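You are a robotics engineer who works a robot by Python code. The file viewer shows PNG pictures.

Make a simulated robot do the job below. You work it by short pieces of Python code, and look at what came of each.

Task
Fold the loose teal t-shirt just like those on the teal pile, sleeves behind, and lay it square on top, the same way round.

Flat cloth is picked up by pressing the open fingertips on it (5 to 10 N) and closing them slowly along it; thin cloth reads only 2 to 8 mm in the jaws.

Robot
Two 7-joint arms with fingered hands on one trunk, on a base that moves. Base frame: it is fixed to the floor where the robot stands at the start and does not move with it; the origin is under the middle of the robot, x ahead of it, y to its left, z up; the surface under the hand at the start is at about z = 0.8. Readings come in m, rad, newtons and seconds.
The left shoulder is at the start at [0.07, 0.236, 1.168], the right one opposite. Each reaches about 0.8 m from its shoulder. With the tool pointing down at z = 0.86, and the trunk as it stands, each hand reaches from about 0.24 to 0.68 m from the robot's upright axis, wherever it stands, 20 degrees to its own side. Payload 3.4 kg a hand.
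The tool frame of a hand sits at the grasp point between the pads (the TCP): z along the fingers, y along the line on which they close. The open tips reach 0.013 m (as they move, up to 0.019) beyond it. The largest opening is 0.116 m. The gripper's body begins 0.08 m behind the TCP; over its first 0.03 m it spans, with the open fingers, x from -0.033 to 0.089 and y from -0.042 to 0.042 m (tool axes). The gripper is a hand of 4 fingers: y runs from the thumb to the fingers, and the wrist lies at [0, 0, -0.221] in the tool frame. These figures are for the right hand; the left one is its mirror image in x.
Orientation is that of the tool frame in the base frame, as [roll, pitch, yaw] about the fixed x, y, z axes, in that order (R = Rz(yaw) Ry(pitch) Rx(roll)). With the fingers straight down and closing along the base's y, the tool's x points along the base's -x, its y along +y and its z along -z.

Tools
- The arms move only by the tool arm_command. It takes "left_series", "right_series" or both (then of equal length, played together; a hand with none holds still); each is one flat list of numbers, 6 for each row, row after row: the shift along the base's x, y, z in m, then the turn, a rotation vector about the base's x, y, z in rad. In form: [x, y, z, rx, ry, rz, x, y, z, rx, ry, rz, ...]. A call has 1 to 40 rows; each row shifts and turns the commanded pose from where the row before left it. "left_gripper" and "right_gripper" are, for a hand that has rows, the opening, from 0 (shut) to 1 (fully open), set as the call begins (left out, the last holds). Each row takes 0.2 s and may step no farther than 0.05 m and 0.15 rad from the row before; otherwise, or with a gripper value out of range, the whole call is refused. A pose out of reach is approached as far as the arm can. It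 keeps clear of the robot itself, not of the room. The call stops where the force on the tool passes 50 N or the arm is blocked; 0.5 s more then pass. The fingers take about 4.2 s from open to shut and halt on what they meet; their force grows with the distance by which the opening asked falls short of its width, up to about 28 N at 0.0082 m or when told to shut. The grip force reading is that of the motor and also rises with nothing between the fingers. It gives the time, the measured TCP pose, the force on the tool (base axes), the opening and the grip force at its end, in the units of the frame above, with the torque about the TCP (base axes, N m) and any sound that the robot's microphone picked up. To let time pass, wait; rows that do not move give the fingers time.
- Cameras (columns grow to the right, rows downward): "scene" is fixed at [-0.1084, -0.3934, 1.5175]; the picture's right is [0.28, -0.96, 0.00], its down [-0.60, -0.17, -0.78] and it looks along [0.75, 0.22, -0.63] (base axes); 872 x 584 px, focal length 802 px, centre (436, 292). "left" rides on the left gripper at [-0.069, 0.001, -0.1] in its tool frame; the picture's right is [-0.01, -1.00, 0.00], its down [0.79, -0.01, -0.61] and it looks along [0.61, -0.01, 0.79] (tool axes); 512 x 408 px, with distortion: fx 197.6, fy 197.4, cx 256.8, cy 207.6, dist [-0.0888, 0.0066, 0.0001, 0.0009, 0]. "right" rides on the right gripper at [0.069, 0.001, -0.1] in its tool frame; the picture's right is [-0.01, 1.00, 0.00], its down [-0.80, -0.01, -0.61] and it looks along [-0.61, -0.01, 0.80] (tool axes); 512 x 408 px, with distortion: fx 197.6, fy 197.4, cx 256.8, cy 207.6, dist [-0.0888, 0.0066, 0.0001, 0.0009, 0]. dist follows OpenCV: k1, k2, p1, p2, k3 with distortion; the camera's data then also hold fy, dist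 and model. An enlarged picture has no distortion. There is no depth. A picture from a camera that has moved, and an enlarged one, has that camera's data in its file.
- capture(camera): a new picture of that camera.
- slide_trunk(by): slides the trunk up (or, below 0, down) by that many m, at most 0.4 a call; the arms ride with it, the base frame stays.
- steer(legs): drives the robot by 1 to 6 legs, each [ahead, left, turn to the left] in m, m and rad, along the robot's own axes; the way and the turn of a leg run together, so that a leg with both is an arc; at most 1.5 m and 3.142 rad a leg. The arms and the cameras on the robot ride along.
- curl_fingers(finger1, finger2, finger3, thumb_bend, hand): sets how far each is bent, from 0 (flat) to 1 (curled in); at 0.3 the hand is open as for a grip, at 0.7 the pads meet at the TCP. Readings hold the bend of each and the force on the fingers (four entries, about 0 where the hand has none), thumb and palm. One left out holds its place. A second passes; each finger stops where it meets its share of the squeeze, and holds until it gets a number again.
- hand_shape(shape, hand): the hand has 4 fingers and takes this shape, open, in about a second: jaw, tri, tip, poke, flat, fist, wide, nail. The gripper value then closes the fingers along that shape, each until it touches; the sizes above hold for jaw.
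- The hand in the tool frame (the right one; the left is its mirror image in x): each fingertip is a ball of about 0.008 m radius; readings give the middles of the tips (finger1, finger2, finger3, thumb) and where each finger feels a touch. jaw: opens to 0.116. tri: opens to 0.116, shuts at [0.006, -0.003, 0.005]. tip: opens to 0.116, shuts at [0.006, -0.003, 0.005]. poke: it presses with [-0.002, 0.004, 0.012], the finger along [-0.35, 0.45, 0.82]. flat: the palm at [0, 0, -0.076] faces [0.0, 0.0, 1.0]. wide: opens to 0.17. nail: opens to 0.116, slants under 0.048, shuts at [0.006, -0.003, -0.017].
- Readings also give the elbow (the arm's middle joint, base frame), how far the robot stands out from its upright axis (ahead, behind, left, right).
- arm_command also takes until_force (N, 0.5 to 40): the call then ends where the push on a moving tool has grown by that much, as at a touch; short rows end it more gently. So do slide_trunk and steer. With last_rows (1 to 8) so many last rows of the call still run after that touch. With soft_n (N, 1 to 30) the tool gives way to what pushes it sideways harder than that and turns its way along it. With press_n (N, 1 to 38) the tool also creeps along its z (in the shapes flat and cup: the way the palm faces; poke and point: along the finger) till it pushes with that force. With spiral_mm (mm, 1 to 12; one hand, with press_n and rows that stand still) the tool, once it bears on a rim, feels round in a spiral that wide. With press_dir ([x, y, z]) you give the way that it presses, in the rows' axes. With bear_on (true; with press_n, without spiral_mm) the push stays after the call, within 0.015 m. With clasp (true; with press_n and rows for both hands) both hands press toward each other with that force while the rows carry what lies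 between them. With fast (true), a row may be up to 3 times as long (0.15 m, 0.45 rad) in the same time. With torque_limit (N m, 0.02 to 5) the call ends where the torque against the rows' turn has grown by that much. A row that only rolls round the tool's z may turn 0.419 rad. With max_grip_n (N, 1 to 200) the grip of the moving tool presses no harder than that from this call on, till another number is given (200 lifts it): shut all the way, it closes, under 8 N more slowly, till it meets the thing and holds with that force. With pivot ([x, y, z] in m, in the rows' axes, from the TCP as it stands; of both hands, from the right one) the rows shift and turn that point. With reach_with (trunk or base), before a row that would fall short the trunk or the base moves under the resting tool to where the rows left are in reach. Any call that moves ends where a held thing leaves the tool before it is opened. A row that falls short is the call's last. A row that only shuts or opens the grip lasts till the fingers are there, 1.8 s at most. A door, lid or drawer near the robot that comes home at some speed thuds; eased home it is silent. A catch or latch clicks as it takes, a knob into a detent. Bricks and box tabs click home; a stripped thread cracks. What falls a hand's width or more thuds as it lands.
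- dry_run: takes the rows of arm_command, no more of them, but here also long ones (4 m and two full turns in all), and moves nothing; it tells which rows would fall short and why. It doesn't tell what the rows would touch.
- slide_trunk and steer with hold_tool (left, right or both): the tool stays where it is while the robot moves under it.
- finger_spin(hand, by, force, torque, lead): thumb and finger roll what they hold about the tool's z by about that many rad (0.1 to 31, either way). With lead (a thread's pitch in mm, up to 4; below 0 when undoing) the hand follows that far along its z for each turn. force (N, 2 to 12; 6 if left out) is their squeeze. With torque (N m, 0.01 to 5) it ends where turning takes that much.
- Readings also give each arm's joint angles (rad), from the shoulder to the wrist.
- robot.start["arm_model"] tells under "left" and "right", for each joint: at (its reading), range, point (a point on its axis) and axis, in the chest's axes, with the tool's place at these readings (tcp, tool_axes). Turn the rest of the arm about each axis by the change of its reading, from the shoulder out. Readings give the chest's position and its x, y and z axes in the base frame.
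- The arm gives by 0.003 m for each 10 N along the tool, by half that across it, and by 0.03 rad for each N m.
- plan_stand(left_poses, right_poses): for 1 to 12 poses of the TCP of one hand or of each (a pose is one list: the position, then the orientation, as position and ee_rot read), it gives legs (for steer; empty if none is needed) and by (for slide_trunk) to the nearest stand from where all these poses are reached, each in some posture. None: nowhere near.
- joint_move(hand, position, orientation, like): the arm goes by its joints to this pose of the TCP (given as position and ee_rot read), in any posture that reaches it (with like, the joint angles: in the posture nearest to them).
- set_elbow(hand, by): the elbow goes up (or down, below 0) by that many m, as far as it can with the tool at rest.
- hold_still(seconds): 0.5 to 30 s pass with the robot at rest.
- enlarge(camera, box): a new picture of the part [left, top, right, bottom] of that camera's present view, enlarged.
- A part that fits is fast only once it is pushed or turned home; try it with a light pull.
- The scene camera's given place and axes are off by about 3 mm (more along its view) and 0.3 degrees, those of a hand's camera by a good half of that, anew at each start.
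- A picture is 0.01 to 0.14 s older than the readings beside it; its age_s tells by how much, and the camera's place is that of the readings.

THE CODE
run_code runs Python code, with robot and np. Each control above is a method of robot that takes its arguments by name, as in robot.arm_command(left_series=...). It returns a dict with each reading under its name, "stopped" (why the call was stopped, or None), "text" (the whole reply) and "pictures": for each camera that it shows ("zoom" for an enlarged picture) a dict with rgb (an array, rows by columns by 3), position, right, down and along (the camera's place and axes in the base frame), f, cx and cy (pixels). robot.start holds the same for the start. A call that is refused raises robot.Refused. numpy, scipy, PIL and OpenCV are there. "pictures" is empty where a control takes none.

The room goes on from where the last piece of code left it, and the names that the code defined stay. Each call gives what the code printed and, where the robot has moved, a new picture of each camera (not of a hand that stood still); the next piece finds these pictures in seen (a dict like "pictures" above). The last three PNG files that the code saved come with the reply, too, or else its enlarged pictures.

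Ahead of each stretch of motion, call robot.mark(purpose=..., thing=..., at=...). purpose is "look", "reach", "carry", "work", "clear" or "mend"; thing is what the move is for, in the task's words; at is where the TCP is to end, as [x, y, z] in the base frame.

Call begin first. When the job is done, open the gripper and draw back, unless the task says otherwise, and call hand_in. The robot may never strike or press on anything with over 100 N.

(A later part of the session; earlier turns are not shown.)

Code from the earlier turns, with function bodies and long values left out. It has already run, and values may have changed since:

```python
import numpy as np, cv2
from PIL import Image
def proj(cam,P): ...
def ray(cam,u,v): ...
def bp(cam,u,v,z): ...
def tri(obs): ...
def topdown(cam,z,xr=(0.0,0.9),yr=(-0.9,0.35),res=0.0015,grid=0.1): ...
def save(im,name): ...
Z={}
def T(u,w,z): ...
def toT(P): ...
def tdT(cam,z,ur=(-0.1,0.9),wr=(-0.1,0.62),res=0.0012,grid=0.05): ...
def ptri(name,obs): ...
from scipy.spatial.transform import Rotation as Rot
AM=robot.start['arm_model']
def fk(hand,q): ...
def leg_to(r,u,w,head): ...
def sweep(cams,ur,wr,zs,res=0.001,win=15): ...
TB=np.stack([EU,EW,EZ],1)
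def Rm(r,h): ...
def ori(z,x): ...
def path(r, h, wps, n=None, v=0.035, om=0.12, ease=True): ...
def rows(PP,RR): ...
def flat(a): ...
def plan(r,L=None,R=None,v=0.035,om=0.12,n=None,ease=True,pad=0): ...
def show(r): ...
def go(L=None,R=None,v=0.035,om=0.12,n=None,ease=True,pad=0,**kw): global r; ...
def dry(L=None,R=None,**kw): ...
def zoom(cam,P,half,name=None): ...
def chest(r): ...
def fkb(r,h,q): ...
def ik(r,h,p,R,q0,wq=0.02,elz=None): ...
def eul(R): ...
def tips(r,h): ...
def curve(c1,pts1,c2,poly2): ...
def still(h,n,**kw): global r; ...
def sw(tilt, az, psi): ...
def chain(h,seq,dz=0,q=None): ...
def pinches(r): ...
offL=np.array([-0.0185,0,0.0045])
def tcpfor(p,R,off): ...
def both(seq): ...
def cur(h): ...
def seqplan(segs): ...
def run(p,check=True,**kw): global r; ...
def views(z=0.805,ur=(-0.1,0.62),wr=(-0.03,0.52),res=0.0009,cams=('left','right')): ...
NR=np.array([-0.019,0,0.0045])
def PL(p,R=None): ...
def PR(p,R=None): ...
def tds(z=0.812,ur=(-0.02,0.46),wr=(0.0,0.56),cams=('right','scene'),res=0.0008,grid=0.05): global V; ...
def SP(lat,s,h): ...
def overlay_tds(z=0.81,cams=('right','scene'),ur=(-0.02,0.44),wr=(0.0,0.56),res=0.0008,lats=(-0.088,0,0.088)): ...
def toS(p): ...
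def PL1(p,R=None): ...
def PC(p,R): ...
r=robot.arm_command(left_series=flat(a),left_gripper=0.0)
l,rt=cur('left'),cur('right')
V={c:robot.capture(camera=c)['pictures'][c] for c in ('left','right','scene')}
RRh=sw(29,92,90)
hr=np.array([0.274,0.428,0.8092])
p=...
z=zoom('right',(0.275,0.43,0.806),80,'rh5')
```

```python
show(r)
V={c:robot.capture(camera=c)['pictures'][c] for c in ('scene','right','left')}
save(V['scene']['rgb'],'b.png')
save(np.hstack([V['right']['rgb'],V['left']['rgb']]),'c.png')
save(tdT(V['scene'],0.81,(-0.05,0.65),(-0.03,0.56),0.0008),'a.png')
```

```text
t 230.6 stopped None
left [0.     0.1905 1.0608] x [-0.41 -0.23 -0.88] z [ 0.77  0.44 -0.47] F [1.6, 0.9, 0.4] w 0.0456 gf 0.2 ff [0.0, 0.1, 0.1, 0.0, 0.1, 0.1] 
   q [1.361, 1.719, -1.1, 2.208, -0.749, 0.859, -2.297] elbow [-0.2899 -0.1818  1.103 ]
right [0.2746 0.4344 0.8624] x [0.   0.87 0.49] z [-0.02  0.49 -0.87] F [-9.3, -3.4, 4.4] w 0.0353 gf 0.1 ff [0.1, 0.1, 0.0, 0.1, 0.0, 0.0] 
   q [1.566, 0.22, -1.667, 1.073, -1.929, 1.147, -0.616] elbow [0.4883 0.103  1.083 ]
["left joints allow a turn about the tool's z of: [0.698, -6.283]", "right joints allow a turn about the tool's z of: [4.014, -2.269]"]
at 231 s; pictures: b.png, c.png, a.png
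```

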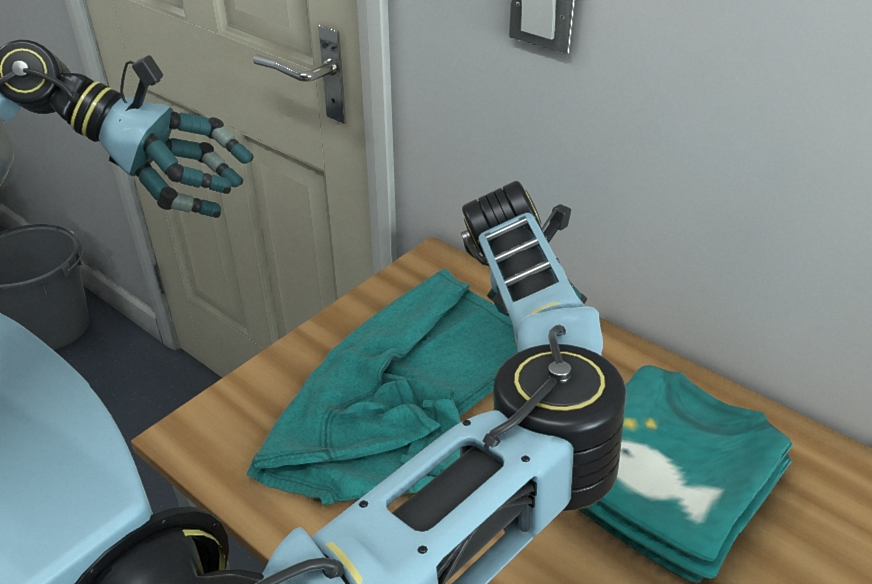

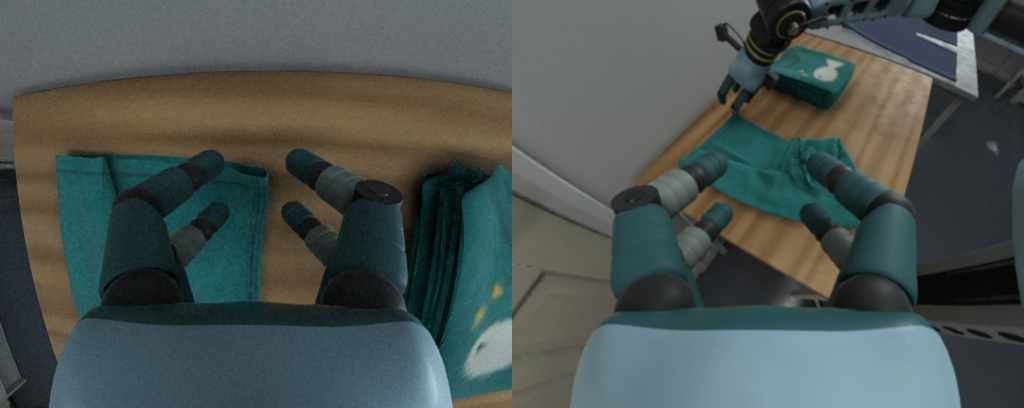

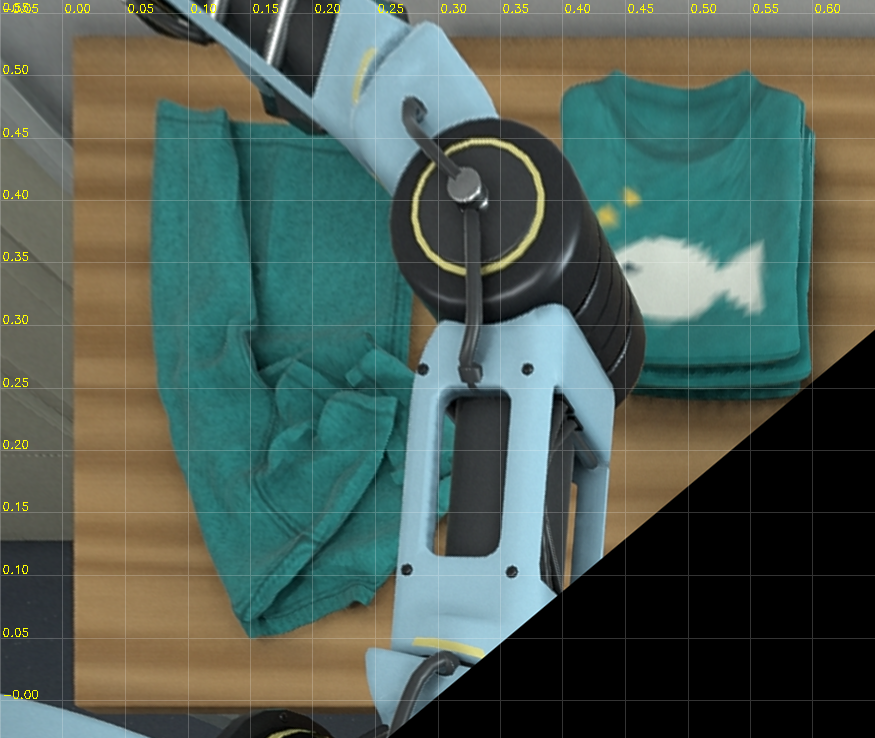

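```python
hr=np.array([0.274,0.433,0.8095])
tp=tcpfor(hr,RRh,NR)
robot.mark(purpose="mend",thing="loose teal t-shirt, hem corner",at=[float(x) for x in T(*tp)])
F0=np.array(r['right_force'])
p=plan(r,R=[(tp,RRh)],v=0.015,pad=2)
run(p)
print(tips(r,'right'), np.array(r['right_force'])-F0)
```

```text
rows 7
t 232.3 stopped None
left [0.     0.19   1.0611] x [-0.41 -0.23 -0.88] z [ 0.77  0.44 -0.47] F [1.6, 1.4, 0.9] w 0.0456 gf 0.0 ff [0.0, 0.1, 0.0, 0.1, 0.1, 0.0] 
   q [1.361, 1.719, -1.098, 2.208, -0.749, 0.859, -2.297] elbow [-0.2899 -0.1818  1.103 ]
right [0.2742 0.447  0.8234] x [0.   0.88 0.48] z [-0.02  0.48 -0.88] F [-10.6, -4.0, 7.3] w 0.0353 gf 0.1 ff [0.0, 2.0, 0.0, 0.0, 0.0, 0.0] 
   q [1.492, 0.15, -1.686, 0.925, -1.941, 1.066, -0.67] elbow [0.4695 0.1034 1.062 ]
["right joints allow a turn about the tool's z of: [3.84, -2.269]"]
[[0.2989 0.4654 0.8276]
 [0.2989 0.4324 0.8108]
 [0.2483 0.4321 0.81  ]
 [0.249  0.4651 0.8284]] [-1.3 -0.6  2.9]
at 232 s; pictures: scene, right
```

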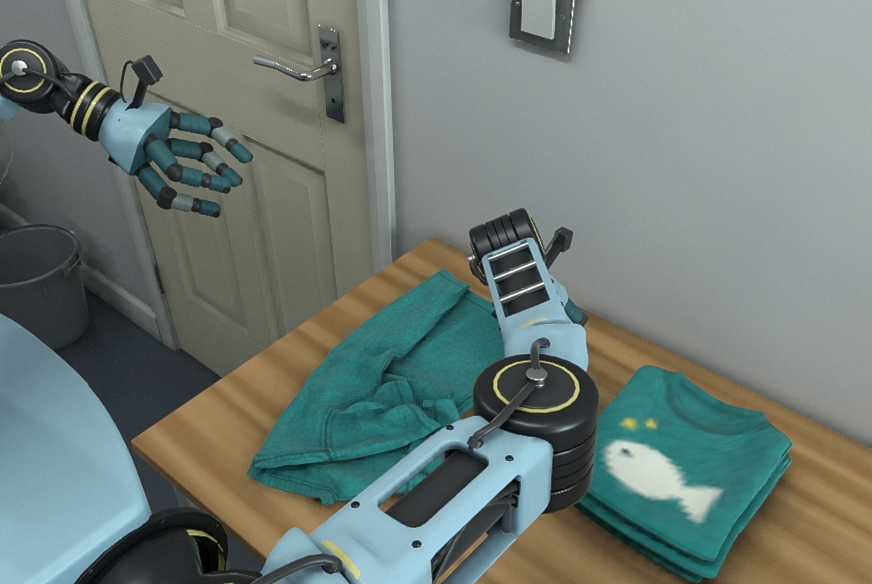

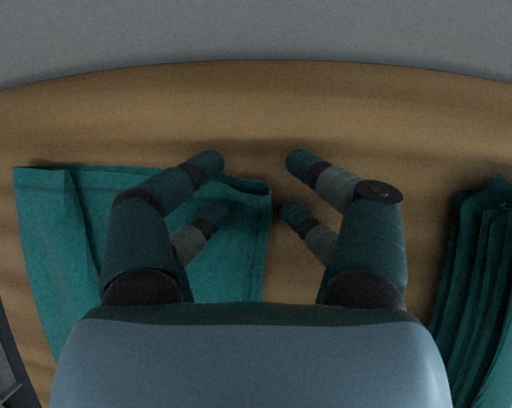

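```python
rows_=[0,0,-0.0008,0,0,0]+[0.0]*(6*6)
r=robot.arm_command(right_series=rows_,right_gripper=0.0); show(r)
print(tips(r,'right'), np.array(r['right_force'])-F0)
z=zoom('right',(0.274,0.433,0.812),90)
```

```text
t 235.1 stopped None
left [0.0001 0.1899 1.0612] x [-0.41 -0.23 -0.88] z [ 0.77  0.44 -0.47] F [1.8, 1.0, 1.5] w 0.0456 gf 0.1 ff [0.0, 0.1, 0.0, 0.0, 0.0, 0.1] 
   q [1.361, 1.717, -1.1, 2.204, -0.749, 0.859, -2.297] elbow [-0.2889 -0.1814  1.103 ]
right [0.2741 0.447  0.8242] x [0.   0.88 0.48] z [-0.02  0.48 -0.88] F [-10.4, -5.2, 10.9] w 0.0 gf 28.0 ff [0.0, 2.9, 0.2, 0.0, 0.1, 0.0] 
   q [1.494, 0.147, -1.684, 0.918, -1.937, 1.068, -0.674] elbow [0.4682 0.104  1.063 ]
["right joints allow a turn about the tool's z of: [3.84, -2.269]"]
[[0.2794 0.4673 0.8275]
 [0.2842 0.4336 0.8098]
 [0.2695 0.4332 0.81  ]
 [0.2717 0.4667 0.8299]] [-1.1 -1.8  6.5]
at 235 s; pictures: scene, right, 400_zoom.png
```

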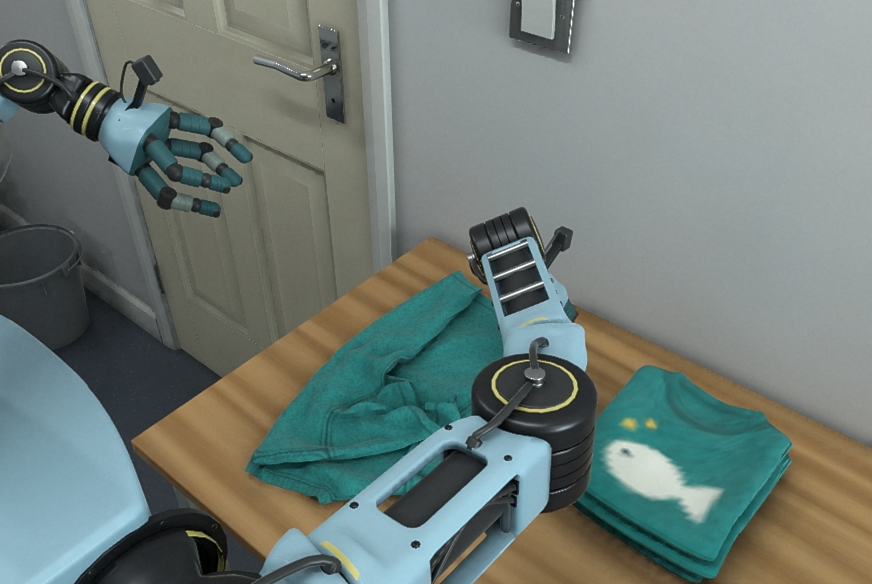

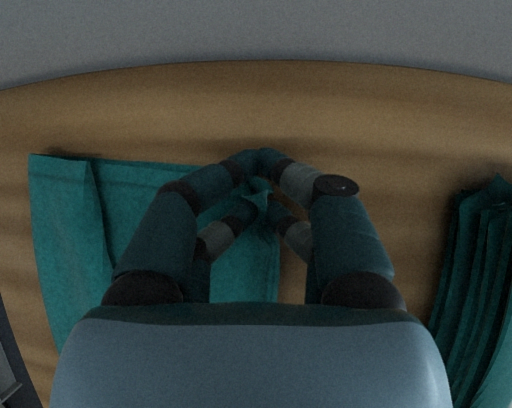

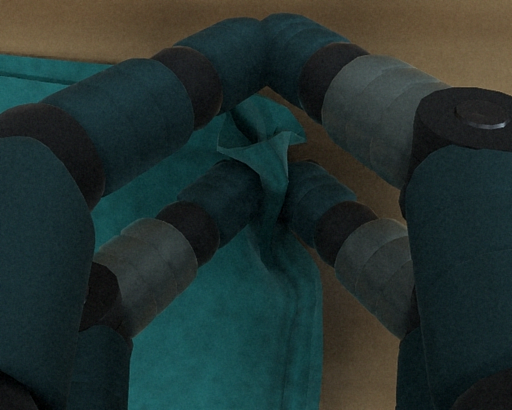

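```python
for Rend in [sw(70,115,100),sw(80,120,110),sw(75,110,105)]:
    Rmid=sw(45,100,95)
    wp=[(tcpfor((0.275,0.425,0.87),RRh,NR),RRh),(tcpfor((0.28,0.33,1.08),Rmid,NR),Rmid),(tcpfor((0.29,0.28,1.33),Rend,NR),Rend)]
    p=plan(r,R=wp,v=0.035,pad=3)
    print(len(p['right_series'])//6, robot.dry_run(**p)['text'][:400])
    print(np.round(TB.T@Rend,2))
```

```text
23 every row is in reach
right fingertips at the last pose, as now bent (base frame): [[0.543, -0.272, 1.359], [0.529, -0.267, 1.324], [0.53, -0.252, 1.328], [0.541, -0.264, 1.362]]
[[ 0.09  0.91 -0.4 ]
 [ 0.41  0.33  0.85]
 [ 0.91 -0.24 -0.34]]
23 every row is in reach
right fingertips at the last pose, as now bent (base frame): [[0.538, -0.268, 1.363], [0.53, -0.267, 1.326], [0.529, -0.252, 1.328], [0.536, -0.261, 1.365]]
[[ 0.06  0.87 -0.49]
 [ 0.23  0.47  0.85]
 [ 0.97 -0.17 -0.17]]
23 every row is in reach
right fingertips at the last pose, as now bent (base frame): [[0.54, -0.267, 1.363], [0.529, -0.267, 1.326], [0.53, -0.251, 1.328], [0.538, -0.258, 1.364]]
[[-0.01  0.94 -0.33]
 [ 0.27  0.32  0.91]
 [ 0.96 -0.08 -0.26]]
at 238 s; pictures: scene
```

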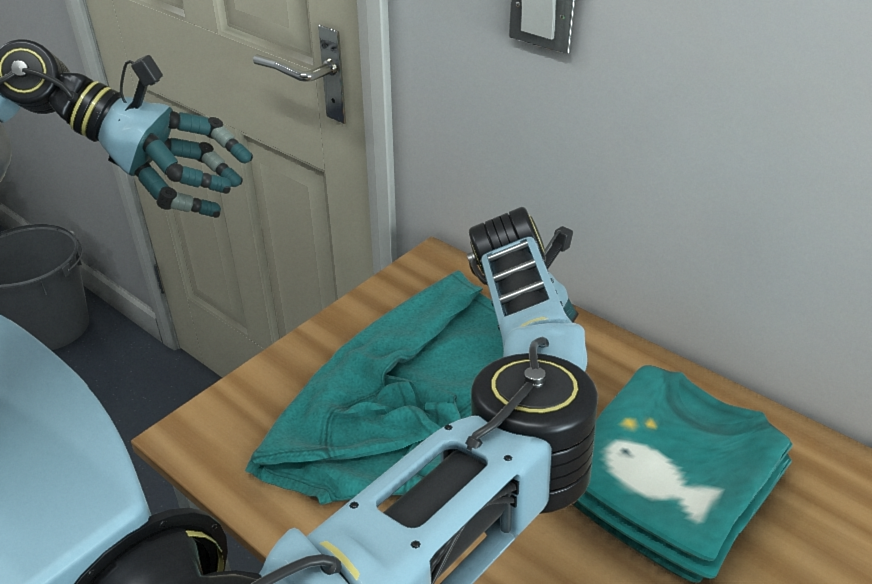

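```python
Rend=sw(70,110,100); Rmid=sw(45,100,95)
wp=[(tcpfor((0.275,0.425,0.87),RRh,NR),RRh),(tcpfor((0.275,0.33,1.08),Rmid,NR),Rmid),(tcpfor((0.28,0.28,1.33),Rend,NR),Rend)]
robot.mark(purpose="mend",thing="loose teal t-shirt, lift by hem corner",at=[float(x) for x in T(*wp[-1][0])])
p=plan(r,R=wp,v=0.032,pad=4)
run(p)
V={c:robot.capture(camera=c)['pictures'][c] for c in ('scene','right','left')}
save(V['left']['rgb'],'c.png')
```

```text
rows 25
t 242.7 stopped None
left [0.0004 0.1901 1.0605] x [-0.41 -0.23 -0.88] z [ 0.77  0.44 -0.47] F [2.1, 1.7, 1.5] w 0.0456 gf 0.1 ff [0.1, 0.0, 0.1, 0.0, 0.0, 0.1] 
   q [1.36, 1.719, -1.103, 2.208, -0.747, 0.853, -2.302] elbow [-0.2899 -0.1818  1.104 ]
right [0.2825 0.2835 1.3465] x [0.05 0.38 0.92] z [-0.32  0.88 -0.34] F [-9.7, -2.2, 2.6] w 0.0 gf 27.8 ff [0.1, 0.0, 0.0, 0.0, 0.0, 0.0] 
   q [2.215, 0.6, -1.22, 1.655, -1.831, 1.351, -0.574] elbow [0.5892 0.0173 1.241 ]
["right joints allow a turn about the tool's z of: [3.665, -2.443]"]
at 243 s; pictures: scene, right, c.png
```

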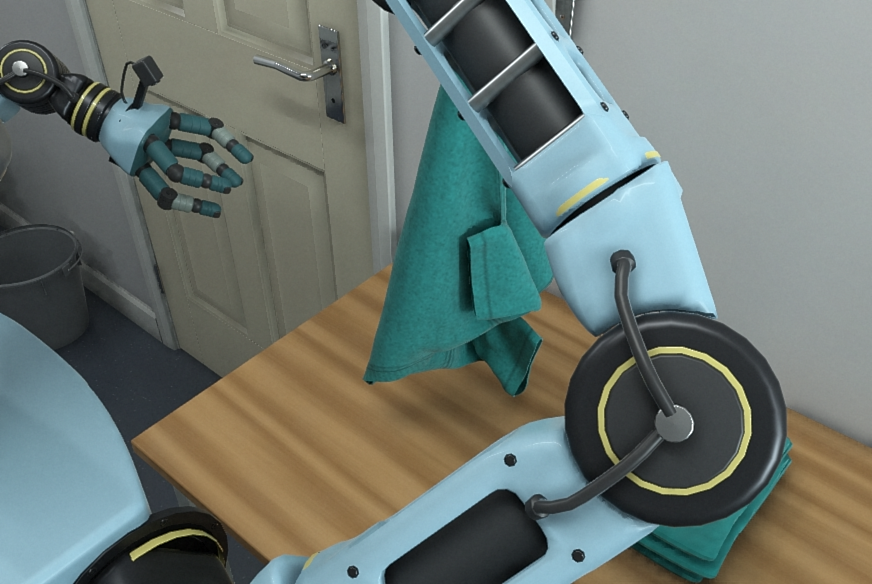

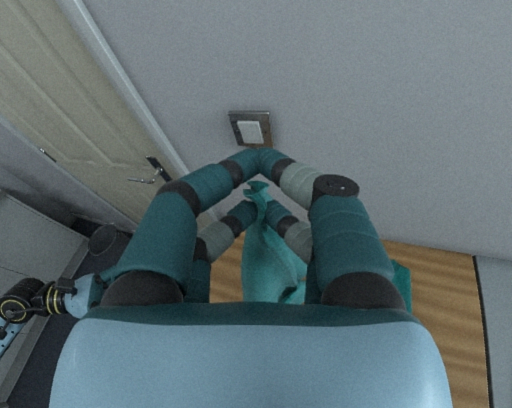

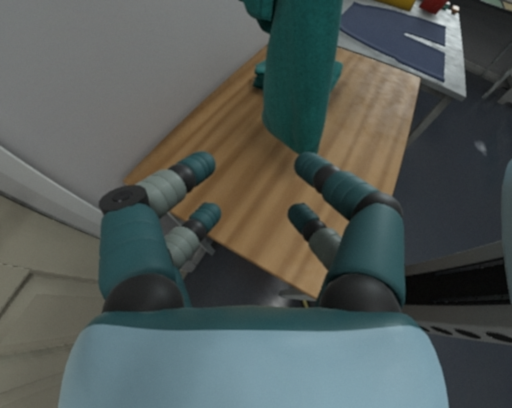

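```python
Z['s1']=robot.enlarge(camera='scene',box=[240,60,720,420])['pictures']['zoom']
Z['l1']=robot.enlarge(camera='left',box=[170,0,390,175])['pictures']['zoom']
Z['r1']=robot.enlarge(camera='right',box=[170,160,370,320])['pictures']['zoom']
```

```text
at 246 s; pictures: 412_zoom.png, 413_zoom.png, 414_zoom.png
```

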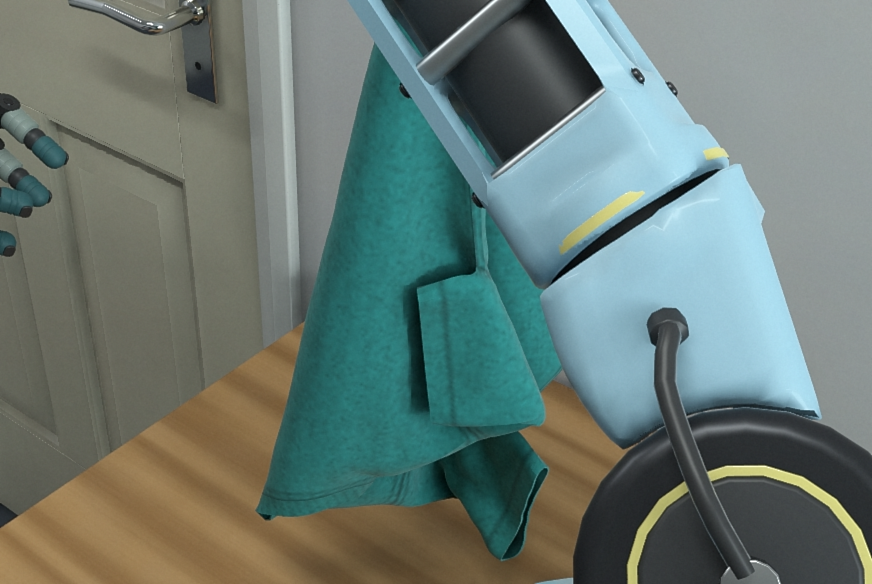

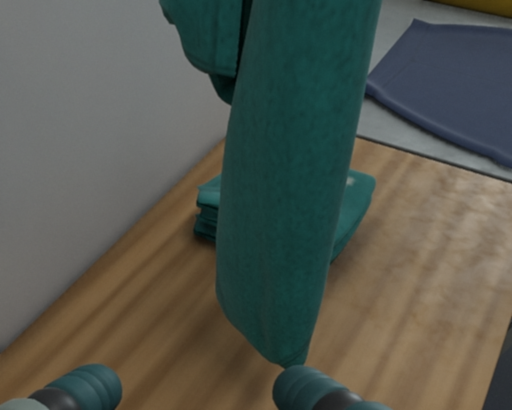

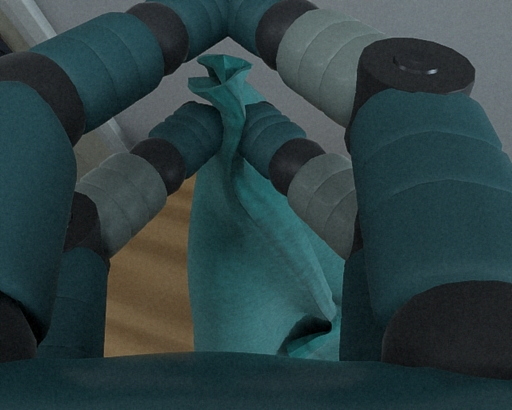

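```python
print(toT(V['scene']['position']), toT(V['left']['position']))
ptri('collar tip',[(Z['s1'],265,515),(Z['l1'],292,368)])
for Rn,pp in [(sw(70,170,160),(0.28,0.24,1.33)),(sw(75,175,175),(0.26,0.22,1.33)),(sw(80,170,170),(0.26,0.22,1.32))]:
    wp=[(tcpfor(pp,Rn,NR),Rn)]
    chain('right',wp)
    p=plan(r,R=wp,pad=3); print(robot.dry_run(**p)['text'][:300])
for Rl,pp in [(sw(90,20,-160),(0.02,0.19,1.06)),(sw(85,30,-150),(0.02,0.19,1.06))]:
    chain('left',[(pp,Rl)])
    p=plan(r,L=[(pp,Rl)],pad=3); print(robot.dry_run(**p)['text'][:300])
```

```text
[ 0.671  -0.2476  1.5175] [-0.0485  0.1627  1.1681]
collar tip base [ 0.4913 -0.1486  0.8804] table [0.2058 0.2031 0.8804] [array([ 2.6, -2. ]), array([1.3, 1.9])]
right 0 [0.27843486 0.24362619 1.34912201] [ 1.8   0.49 -0.65  1.22 -1.14  1.49 -1.73] 0.0 0.0 [0.568  0.0675 1.1675]
every row is in reach
right fingertips at the last pose, as now bent (base frame): [[0.514, -0.226, 1.364], [0.504, -0.237, 1.328], [0.492, -0.227, 1.331], [0.506, -0.223, 1.366]]
right 0 [0.25943128 0.22004976 1.34951728] [ 1.69  0.47 -0.55  1.33 -1.12  1.43 -1.88] 0.0 0.0 [0.5635 0.076  1.1442]
every row is in reach
right fingertips at the last pose, as now bent (base frame): [[0.496, -0.197, 1.366], [0.495, -0.21, 1.33], [0.481, -0.201, 1.33], [0.488, -0.195, 1.367]]
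right 0 [0.26111512 0.21980337 1.33949276] [ 1.58  0.55 -0.53  1.53 -1.17  1.27 -1.8 ] 0.0 0.0 [0.5851 0.0701 1.1162]
every row is in reach
right fingertips at the last pose, as now bent (base frame): [[0.495, -0.201, 1.357], [0.494, -0.21, 1.32], [0.481, -0.201, 1.32], [0.487, -0.198, 1.358]]
left 0 (0.02, 0.19, 1.06) [ 2.54  1.81 -2.52  2.15 -0.3   0.8  -2.95] 0.005 0.02 [-0.2872 -0.1786  1.0332]
every row is in reach
left fingertips at the last pose, as now bent (base frame): [[0.585, 0.021, 1.079], [0.585, 0.02, 1.041], [0.523, 0.024, 1.041], [0.523, 0.024, 1.078]]
left 0 (0.02, 0.19, 1.06) [ 1.8   1.79 -1.81  2.29 -0.25  0.56 -2.95] 0.0 0.0 [-0.2908 -0.2006  1.0732]
every row is in reach
left fingertips at the last pose, as now bent (base frame): [[0.586, 0.025, 1.079], [0.586, 0.027, 1.041], [0.524, 0.02, 1.041], [0.524, 0.017, 1.078]]
at 249 s; pictures: scene
```

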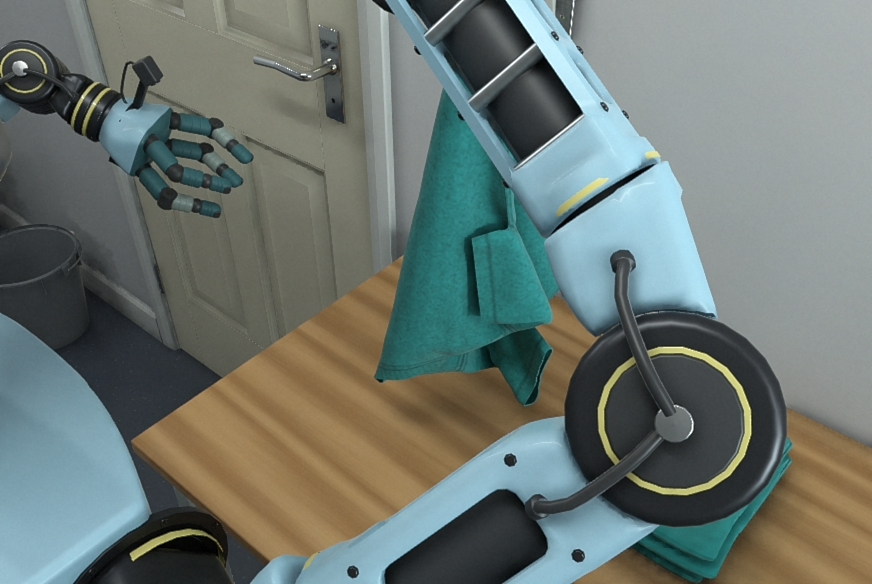

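```python
Rn=sw(80,178,178); Rl=sw(80,25,-155)
wR=[(tcpfor((0.28,0.22,1.32),Rn,NR),Rn)]; wL=[((0.02,0.19,1.08),Rl)]
robot.mark(purpose="mend",thing="loose teal t-shirt, bring other hem corner to left hand",at=[float(x) for x in T(*wL[-1][0])])
p=plan(r,L=wL,R=wR,om=0.09,pad=6)
run(p)
```

```text
rows 24
t 253.7 stopped None
left [0.0211 0.1903 1.0804] x [-0.16 -0.07 -0.99] z [ 0.89  0.42 -0.17] F [2.0, 1.0, -0.2] w 0.0456 gf 0.0 ff [0.0, 0.0, 0.0, 0.0, 0.0, 0.0] 
   q [1.398, 1.74, -1.304, 2.211, -0.267, 0.691, -2.834] elbow [-0.2897 -0.1872  1.099 ]
right [0.2812 0.22   1.3404] x [-0.17  0.01  0.98] z [-0.98  0.03 -0.17] F [-5.6, -1.6, 2.4] w 0.0 gf 28.1 ff [0.0, 0.1, 0.1, 0.1, 0.1, 0.1] 
   q [1.693, 0.637, -0.716, 1.386, -0.841, 1.29, -2.026] elbow [0.6047 0.0568 1.138 ]
["left joints allow a turn about the tool's z of: [0.175, -6.283]", "right joints allow a turn about the tool's z of: [5.76, -1.047]"]
at 254 s; pictures: scene, right, left
```

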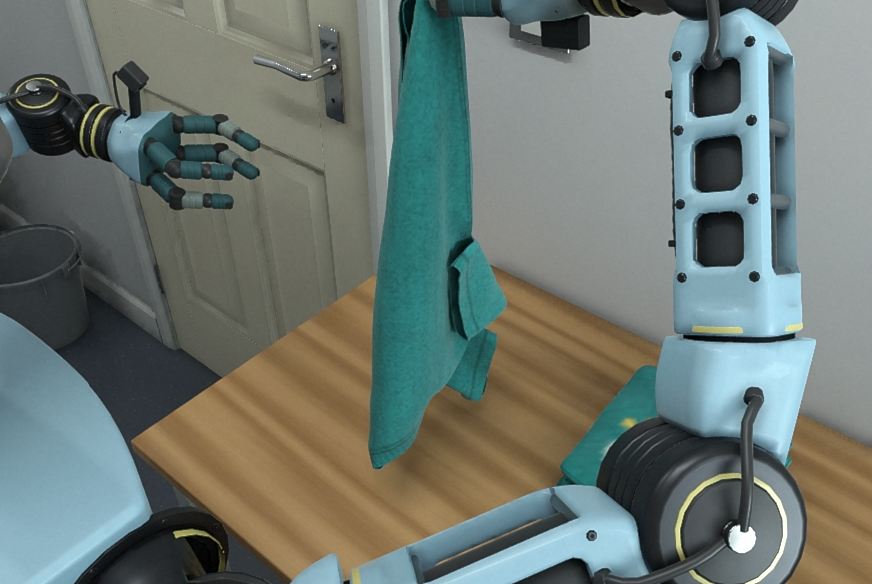

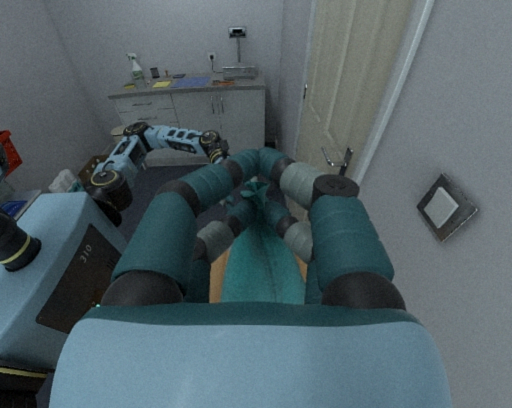

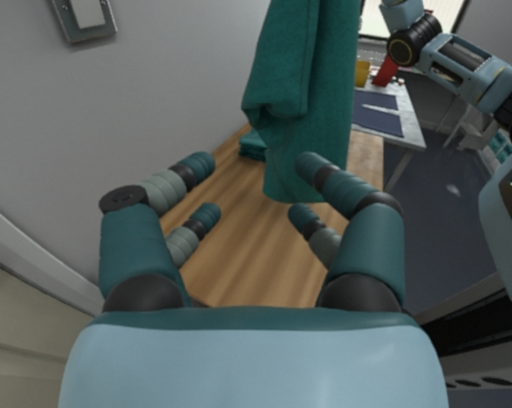

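```python
Z['l1']=robot.enlarge(camera='left',box=[190,0,400,168])['pictures']['zoom']
Z['l2']=robot.enlarge(camera='left',box=[225,65,325,145])['pictures']['zoom']
Z['s1']=robot.enlarge(camera='scene',box=[240,60,720,420])['pictures']['zoom']
```

```text
at 256 s; pictures: 424_zoom.png, 425_zoom.png, 426_zoom.png
```

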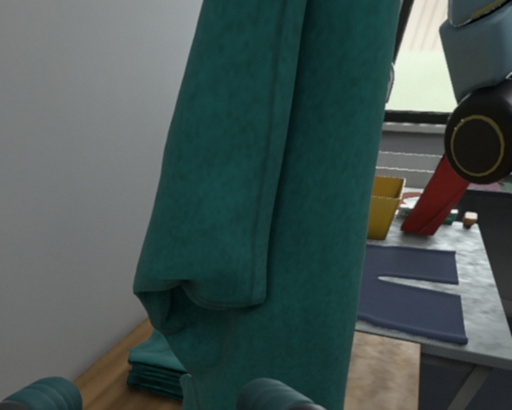

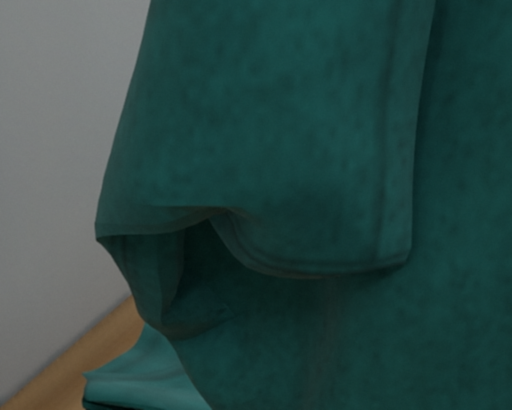

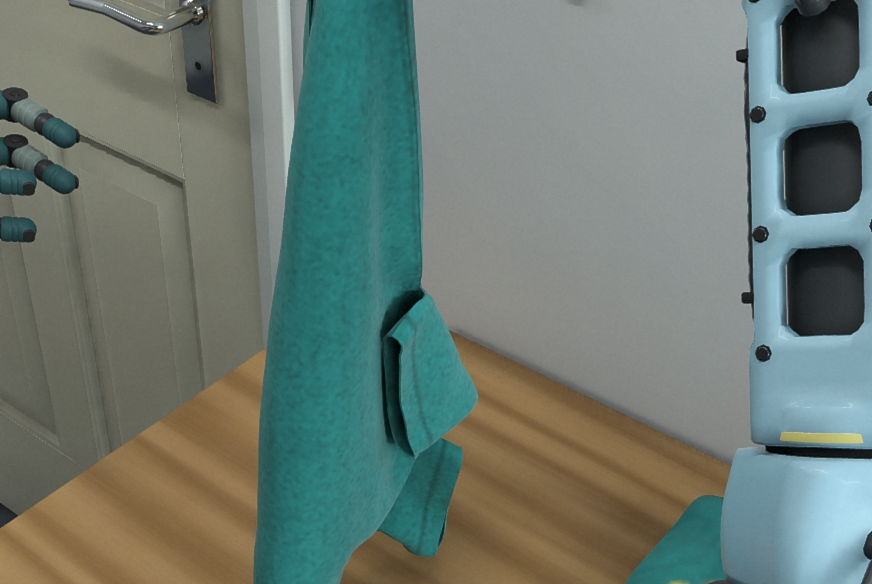

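```python
pr=(tips(r,'right')[1]+tips(r,'right')[2])/2; print(pr)
c=Z['l2']
for nm,(u_,v_) in dict(corner=(407,263),kink=(215,210),leftpt=(98,237)).items():
    d=ray(c,u_,v_); d=d/np.linalg.norm(d)
    print(nm)
    for t in np.arange(0.22,0.40,0.02):
        P=toT(c['position']+t*d); print('  ',round(t,2),P,round(np.linalg.norm(P-pr),3), np.round(proj(Z['s1'],T(*P))))
Z['r1']=robot.enlarge(camera='right',box=[170,160,370,320])['pictures']['zoom']
Z['s2']=robot.enlarge(camera='scene',box=[330,0,510,120])['pictures']['zoom']
```

```text
[0.27925 0.22225 1.32055]
corner
   0.22 [0.1443 0.1918 1.0869] 0.272 [166. 236.]
   0.24 [0.1627 0.1953 1.0798] 0.269 [192. 254.]
   0.26 [0.1811 0.1988 1.0727] 0.268 [218. 272.]
   0.28 [0.1994 0.2022 1.0656] 0.268 [245. 290.]
   0.3 [0.2178 0.2057 1.0585] 0.27 [271. 309.]
   0.32 [0.2362 0.2092 1.0514] 0.273 [298. 327.]
   0.34 [0.2546 0.2127 1.0443] 0.278 [325. 346.]
   0.36 [0.2729 0.2162 1.0372] 0.283 [352. 364.]
   0.38 [0.2913 0.2196 1.0301] 0.291 [380. 383.]
kink
   0.22 [0.135  0.2323 1.0939] 0.269 [202. 195.]
   0.24 [0.1525 0.2394 1.0875] 0.266 [230. 208.]
   0.26 [0.17   0.2466 1.081 ] 0.264 [259. 222.]
   0.28 [0.1876 0.2538 1.0746] 0.264 [288. 236.]
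   0.3 [0.2051 0.2609 1.0681] 0.266 [316. 249.]
   0.32 [0.2226 0.2681 1.0617] 0.269 [345. 263.]
   0.34 [0.2401 0.2752 1.0552] 0.273 [373. 277.]
   0.36 [0.2577 0.2824 1.0488] 0.279 [402. 290.]
   0.38 [0.2752 0.2896 1.0423] 0.286 [431. 304.]
leftpt
   0.22 [0.1226 0.254  1.089 ] 0.281 [213. 182.]
   0.24 [0.139  0.2631 1.0821] 0.28 [242. 194.]
   0.26 [0.1554 0.2723 1.0752] 0.279 [270. 206.]
   0.28 [0.1718 0.2814 1.0683] 0.28 [299. 218.]
   0.3 [0.1882 0.2905 1.0614] 0.283 [327. 230.]
   0.32 [0.2046 0.2997 1.0545] 0.287 [355. 242.]
   0.34 [0.221  0.3088 1.0476] 0.292 [384. 253.]
   0.36 [0.2374 0.3179 1.0407] 0.299 [412. 265.]
   0.38 [0.2538 0.3271 1.0338] 0.306 [440. 277.]
at 258 s; pictures: 427_zoom.png, 428_zoom.png
```

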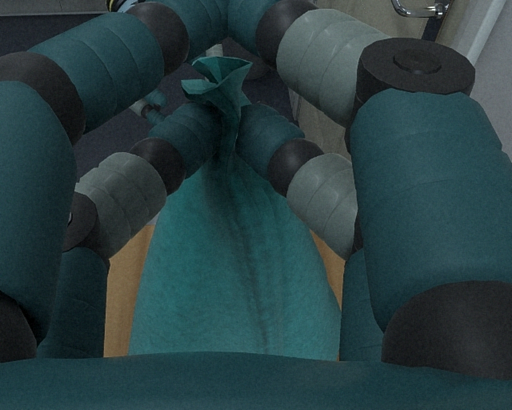

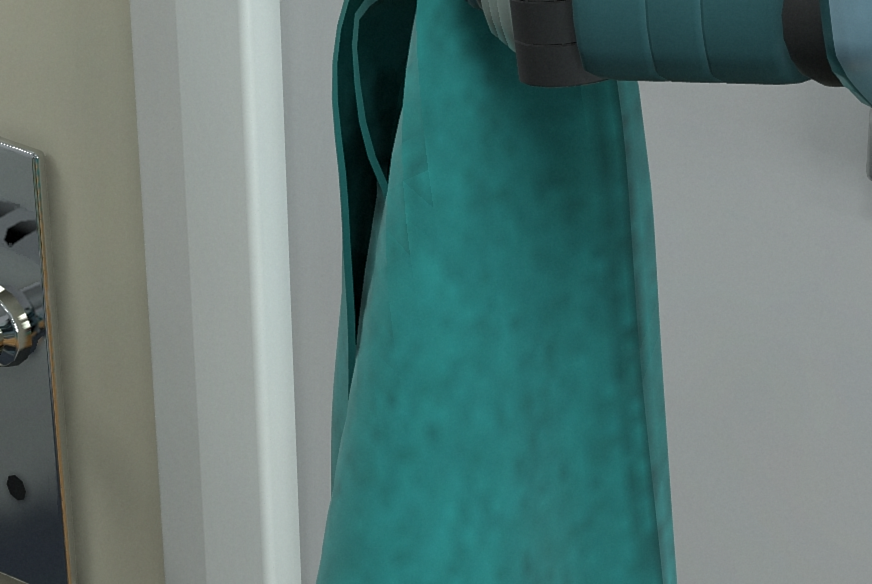

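```python
print(np.array(AM['left']['range']))
cn=np.array([0.245,0.215,1.055])
for tilt,az in [(80,70),(65,70),(80,60),(65,60),(55,70)]:
    Rl=sw(tilt,az,az-180); zt=(TB.T@Rl)[:,2]
    pre=tcpfor(cn-0.08*zt,Rl,offL); fin=tcpfor(cn,Rl,offL)
    print(tilt,az); chain('left',[(np.round(pre,3),Rl),(np.round(fin,3),Rl)])
```

```text
[[-1.15192  2.96706]
 [-0.40143  2.56563]
 [-2.56563  2.56563]
 [ 0.03491  2.51327]
 [-2.86234  2.86234]
 [-2.00713  2.00713]
 [-3.00197  3.00197]]
80 70
left 0 [0.215 0.134 1.051] [ 1.74  0.26 -1.62  2.46  0.35 -1.89 -2.95] 0.048 0.09 [-0.0611  0.0982  1.1315]
left 0 [0.242 0.208 1.038] [ 1.77  0.49 -1.76  2.44  0.22 -1.55 -2.95] 0.0 0.0 [-0.122   0.0806  1.1327]
65 70
left 0 [0.216 0.136 1.074] [ 1.78  0.43 -1.3   2.46 -2.27  1.77  0.01] 0.021 0.05 [-0.1062  0.083   1.15  ]
left 0 [0.241 0.204 1.04 ] [ 1.68  0.5  -1.48  2.38 -2.53  1.55 -0.05] 0.0 0.0 [-0.1248  0.0815  1.1187]
80 60
left 0 [0.202 0.14  1.051] [ 1.93  0.51 -1.74  2.46  0.4  -1.4  -2.95] 0.077 0.09 [-0.1266  0.0682  1.1721]
left 0 [0.241 0.208 1.038] [ 1.86  0.64 -1.85  2.46  0.17 -1.24 -2.95] 0.007 0.0 [-0.1582  0.0592  1.1464]
65 60
left 0 [0.203 0.142 1.074] [ 1.67  0.63 -1.18  2.46 -2.2   1.52 -0.29] 0.035 0.07 [-0.1568  0.065   1.1208]
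left 0 [0.239 0.205 1.04 ] [ 1.53  0.65 -1.35  2.42 -2.53  1.36 -0.28] 0.0 0.0 [-0.1601  0.0654  1.0831]
55 70
left 0 [0.218 0.14  1.088] [ 2.05  0.56 -1.37  2.43 -1.93  1.55  0.01] 0.0 0.0 [-0.1389  0.047   1.2057]
left 0 [0.24  0.202 1.042] [ 1.93  0.5  -1.56  2.29 -2.17  1.42 -0.03] 0.0 0.0 [-0.1247  0.0671  1.1776]
at 258 s; pictures: none, as the robot has not moved
```

```python
Rn=sw(80,140,140); Rl=sw(78,36,-144)
wR=[(tcpfor((0.28,0.31,1.33),Rn,NR),Rn)]; wL=[((0.125,0.24,1.075),Rl)]
chain('right',wR); chain('left',wL)
robot.mark(purpose="mend",thing="loose teal t-shirt, other hem corner",at=[float(x) for x in T(*wL[-1][0])])
p=plan(r,L=wL,R=wR,om=0.05,pad=10)
run(p)
Z['l1']=robot.enlarge(camera='left',box=[150,0,400,200])['pictures']['zoom']
```

```text
right 0 [0.28086741 0.30927216 1.34949276] [ 1.83  0.69 -0.91  1.55 -1.51  1.   -1.43] 0.0 0.0 [0.6112 0.0436 1.1632]
left 0 (0.125, 0.24, 1.075) [ 1.49  1.36 -1.37  2.31 -1.52  0.32 -1.55] 0.0 0.0 [-0.2794 -0.0856  1.0866]
rows 27
t 264.5 stopped None
left [0.1236 0.2398 1.0743] x [-0.16 -0.13 -0.98] z [ 0.79  0.57 -0.21] F [1.1, 1.9, 0.2] w 0.0456 gf 0.0 ff [0.0, 0.0, 0.1, 0.0, 0.0, 0.1] 
   q [1.438, 1.379, -1.309, 2.321, -1.496, 0.321, -1.571] elbow [-0.2786 -0.0906  1.085 ]
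right [0.2813 0.3101 1.3494] x [-0.13  0.12  0.98] z [-0.75  0.64 -0.17] F [-8.2, -2.1, 2.4] w 0.0 gf 28.5 ff [0.1, 0.0, 0.1, 0.0, 0.1, 0.0] 
   q [1.909, 0.726, -1.025, 1.559, -1.442, 0.935, -1.419] elbow [0.6205 0.0332 1.175 ]
["left joints allow a turn about the tool's z of: [1.396, -4.538]", "right joints allow a turn about the tool's z of: [5.411, -1.571]"]
at 265 s; pictures: scene, right, left, 431_zoom.png
```

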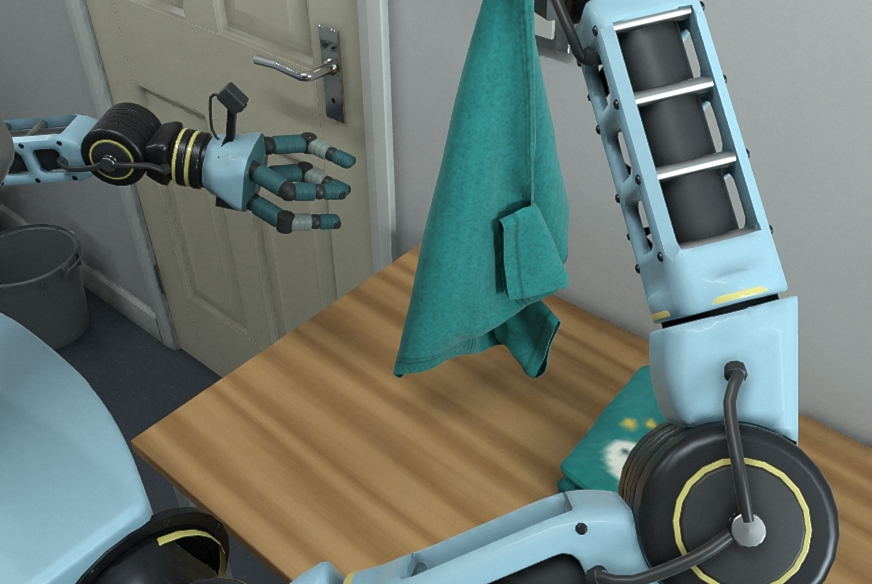

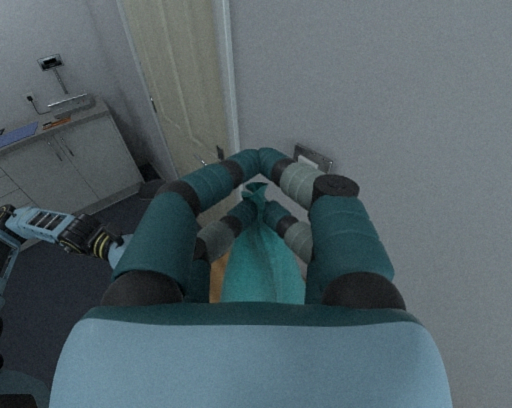

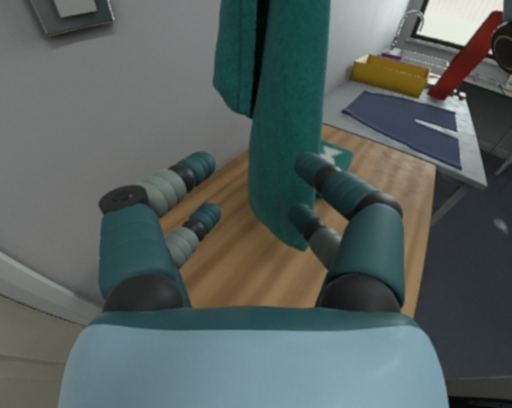

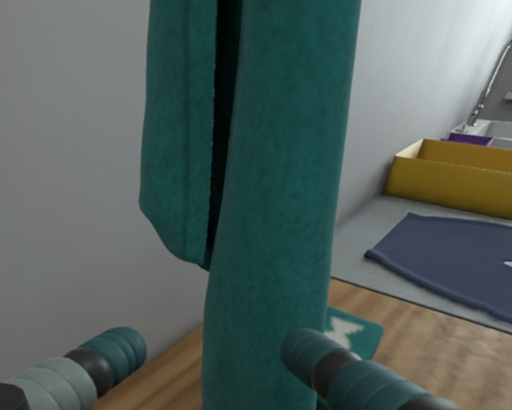

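```python
ims=[]
for i in range(4):
    r=robot.hold_still(seconds=1.5)
    ims.append(robot.enlarge(camera='left',box=[150,0,400,200])['pictures']['zoom']['rgb'])
save(np.vstack([np.hstack(ims[:2]),np.hstack(ims[2:])]),'a.png')
```

```text
at 273 s; pictures: scene, a.png
```

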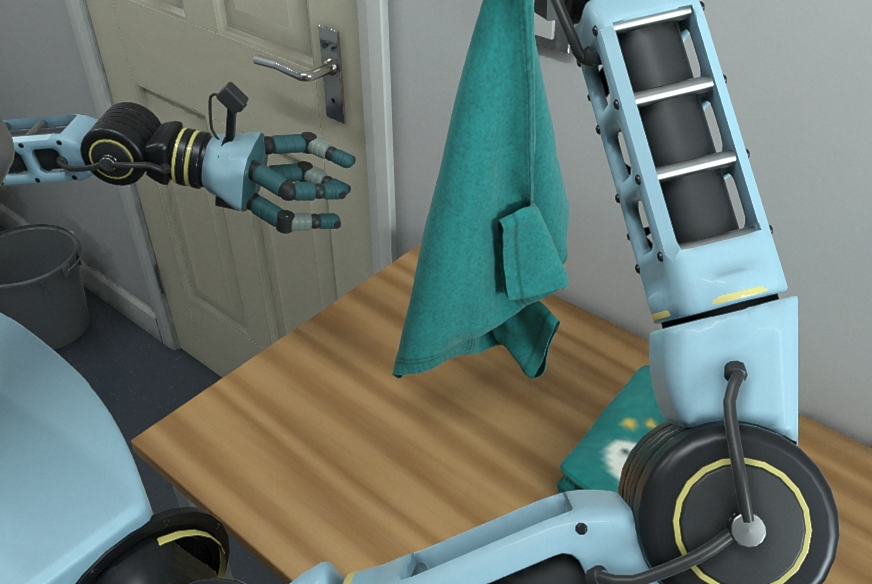

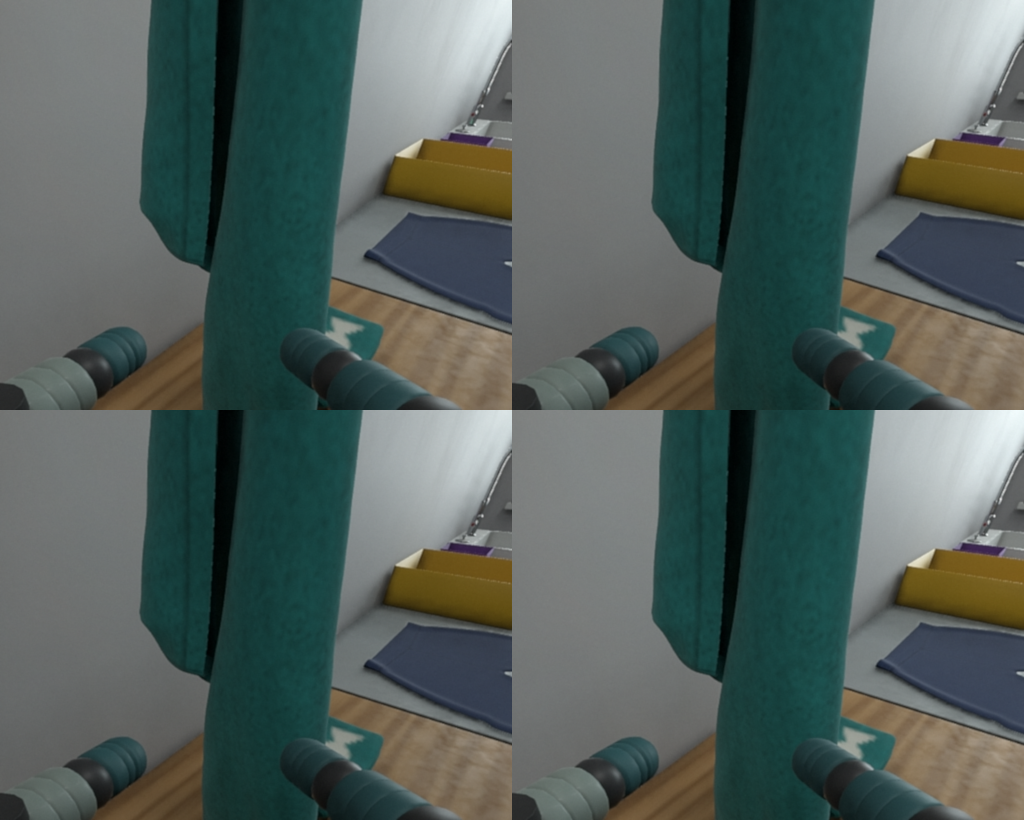

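```python
pr2=(tips(r,'right')[1]+tips(r,'right')[2])/2; print(pr,pr2)
def movecam(c,p_from,p_to,ang):
    Rz=Rot.from_rotvec([0,0,np.radians(ang)]).as_matrix(); d=dict(c)
    d['position']=T(*p_to)+Rz@(np.array(c['position'])-T(*p_from))
    for k in ('right','down','along'): d[k]=Rz@np.array(c[k])
    return d
for ang in (-33,-38,-43):
    c2=movecam(Z['l2'],pr,pr2,ang); s1=movecam(Z['s1'],pr,pr2,ang)
    print(ang)
    ptri('corner',[(c2,407,263),(Z['l1'],211,272)])
    ptri('hemline end',[(c2,378,268),(Z['l1'],186,261)])
    ptri('leftpt',[(c2,98,237),(Z['l1'],141,208)])
    ptri('armpit',[(s1,422,289),(seen['scene'],532,204)])
Z['l3']=robot.enlarge(camera='left',box=[205,70,305,150])['pictures']['zoom']
```

```text
[0.27925 0.22225 1.32055] [0.2813  0.31325 1.32965]
-33
corner base [ 0.5912 -0.2262  1.0592] table [0.2367 0.3258 1.0592] [array([0.5, 6.2]), array([ 0.4, -2.8])]
hemline end base [ 0.6076 -0.2221  1.0644] table [0.2264 0.3392 1.0644] [array([ 0.1, -0.5]), array([-0. ,  0.3])]
leftpt base [ 0.6648 -0.2899  1.0669] table [0.2655 0.4189 1.0669] [array([ -1.8, -16.8]), array([-0.4,  6.8])]
armpit base [ 0.5644 -0.2963  1.0909] table [0.3116 0.3294 1.0909] [array([0.1, 1.6]), array([ 0.4, -0.9])]
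-38
corner base [ 0.592  -0.2304  1.0577] table [0.2402 0.3283 1.0577] [array([0.8, 7.8]), array([ 0.6, -3.5])]
hemline end base [ 0.6091 -0.2276  1.0628] table [0.2307 0.3428 1.0628] [array([0.3, 2.2]), array([ 0.1, -0.9])]
leftpt base [ 0.6657 -0.2929  1.0677] table [0.2678 0.4209 1.0677] [array([ -1.4, -11. ]), array([-0.3,  4.3])]
armpit base [ 0.5617 -0.2965  1.0917] table [0.3129 0.327  1.0917] [array([0.1, 0.2]), array([ 0.1, -0.1])]
-43
corner base [ 0.5927 -0.2343  1.0564] table [0.2435 0.3305 1.0564] [array([1. , 9.4]), array([ 0.8, -4.1])]
hemline end base [ 0.6105 -0.2326  1.0614] table [0.2348 0.346  1.0614] [array([0.6, 5. ]), array([ 0.4, -2.1])]
leftpt base [ 0.6668 -0.2962  1.0684] table [0.2705 0.4232 1.0684] [array([-0.7, -4.8]), array([-0.1,  1.9])]
armpit base [ 0.5593 -0.2966  1.0922] table [0.314  0.3249 1.0922] [array([-0. , -1.2]), array([-0.2,  0.7])]
at 275 s; pictures: 442_zoom.png
```

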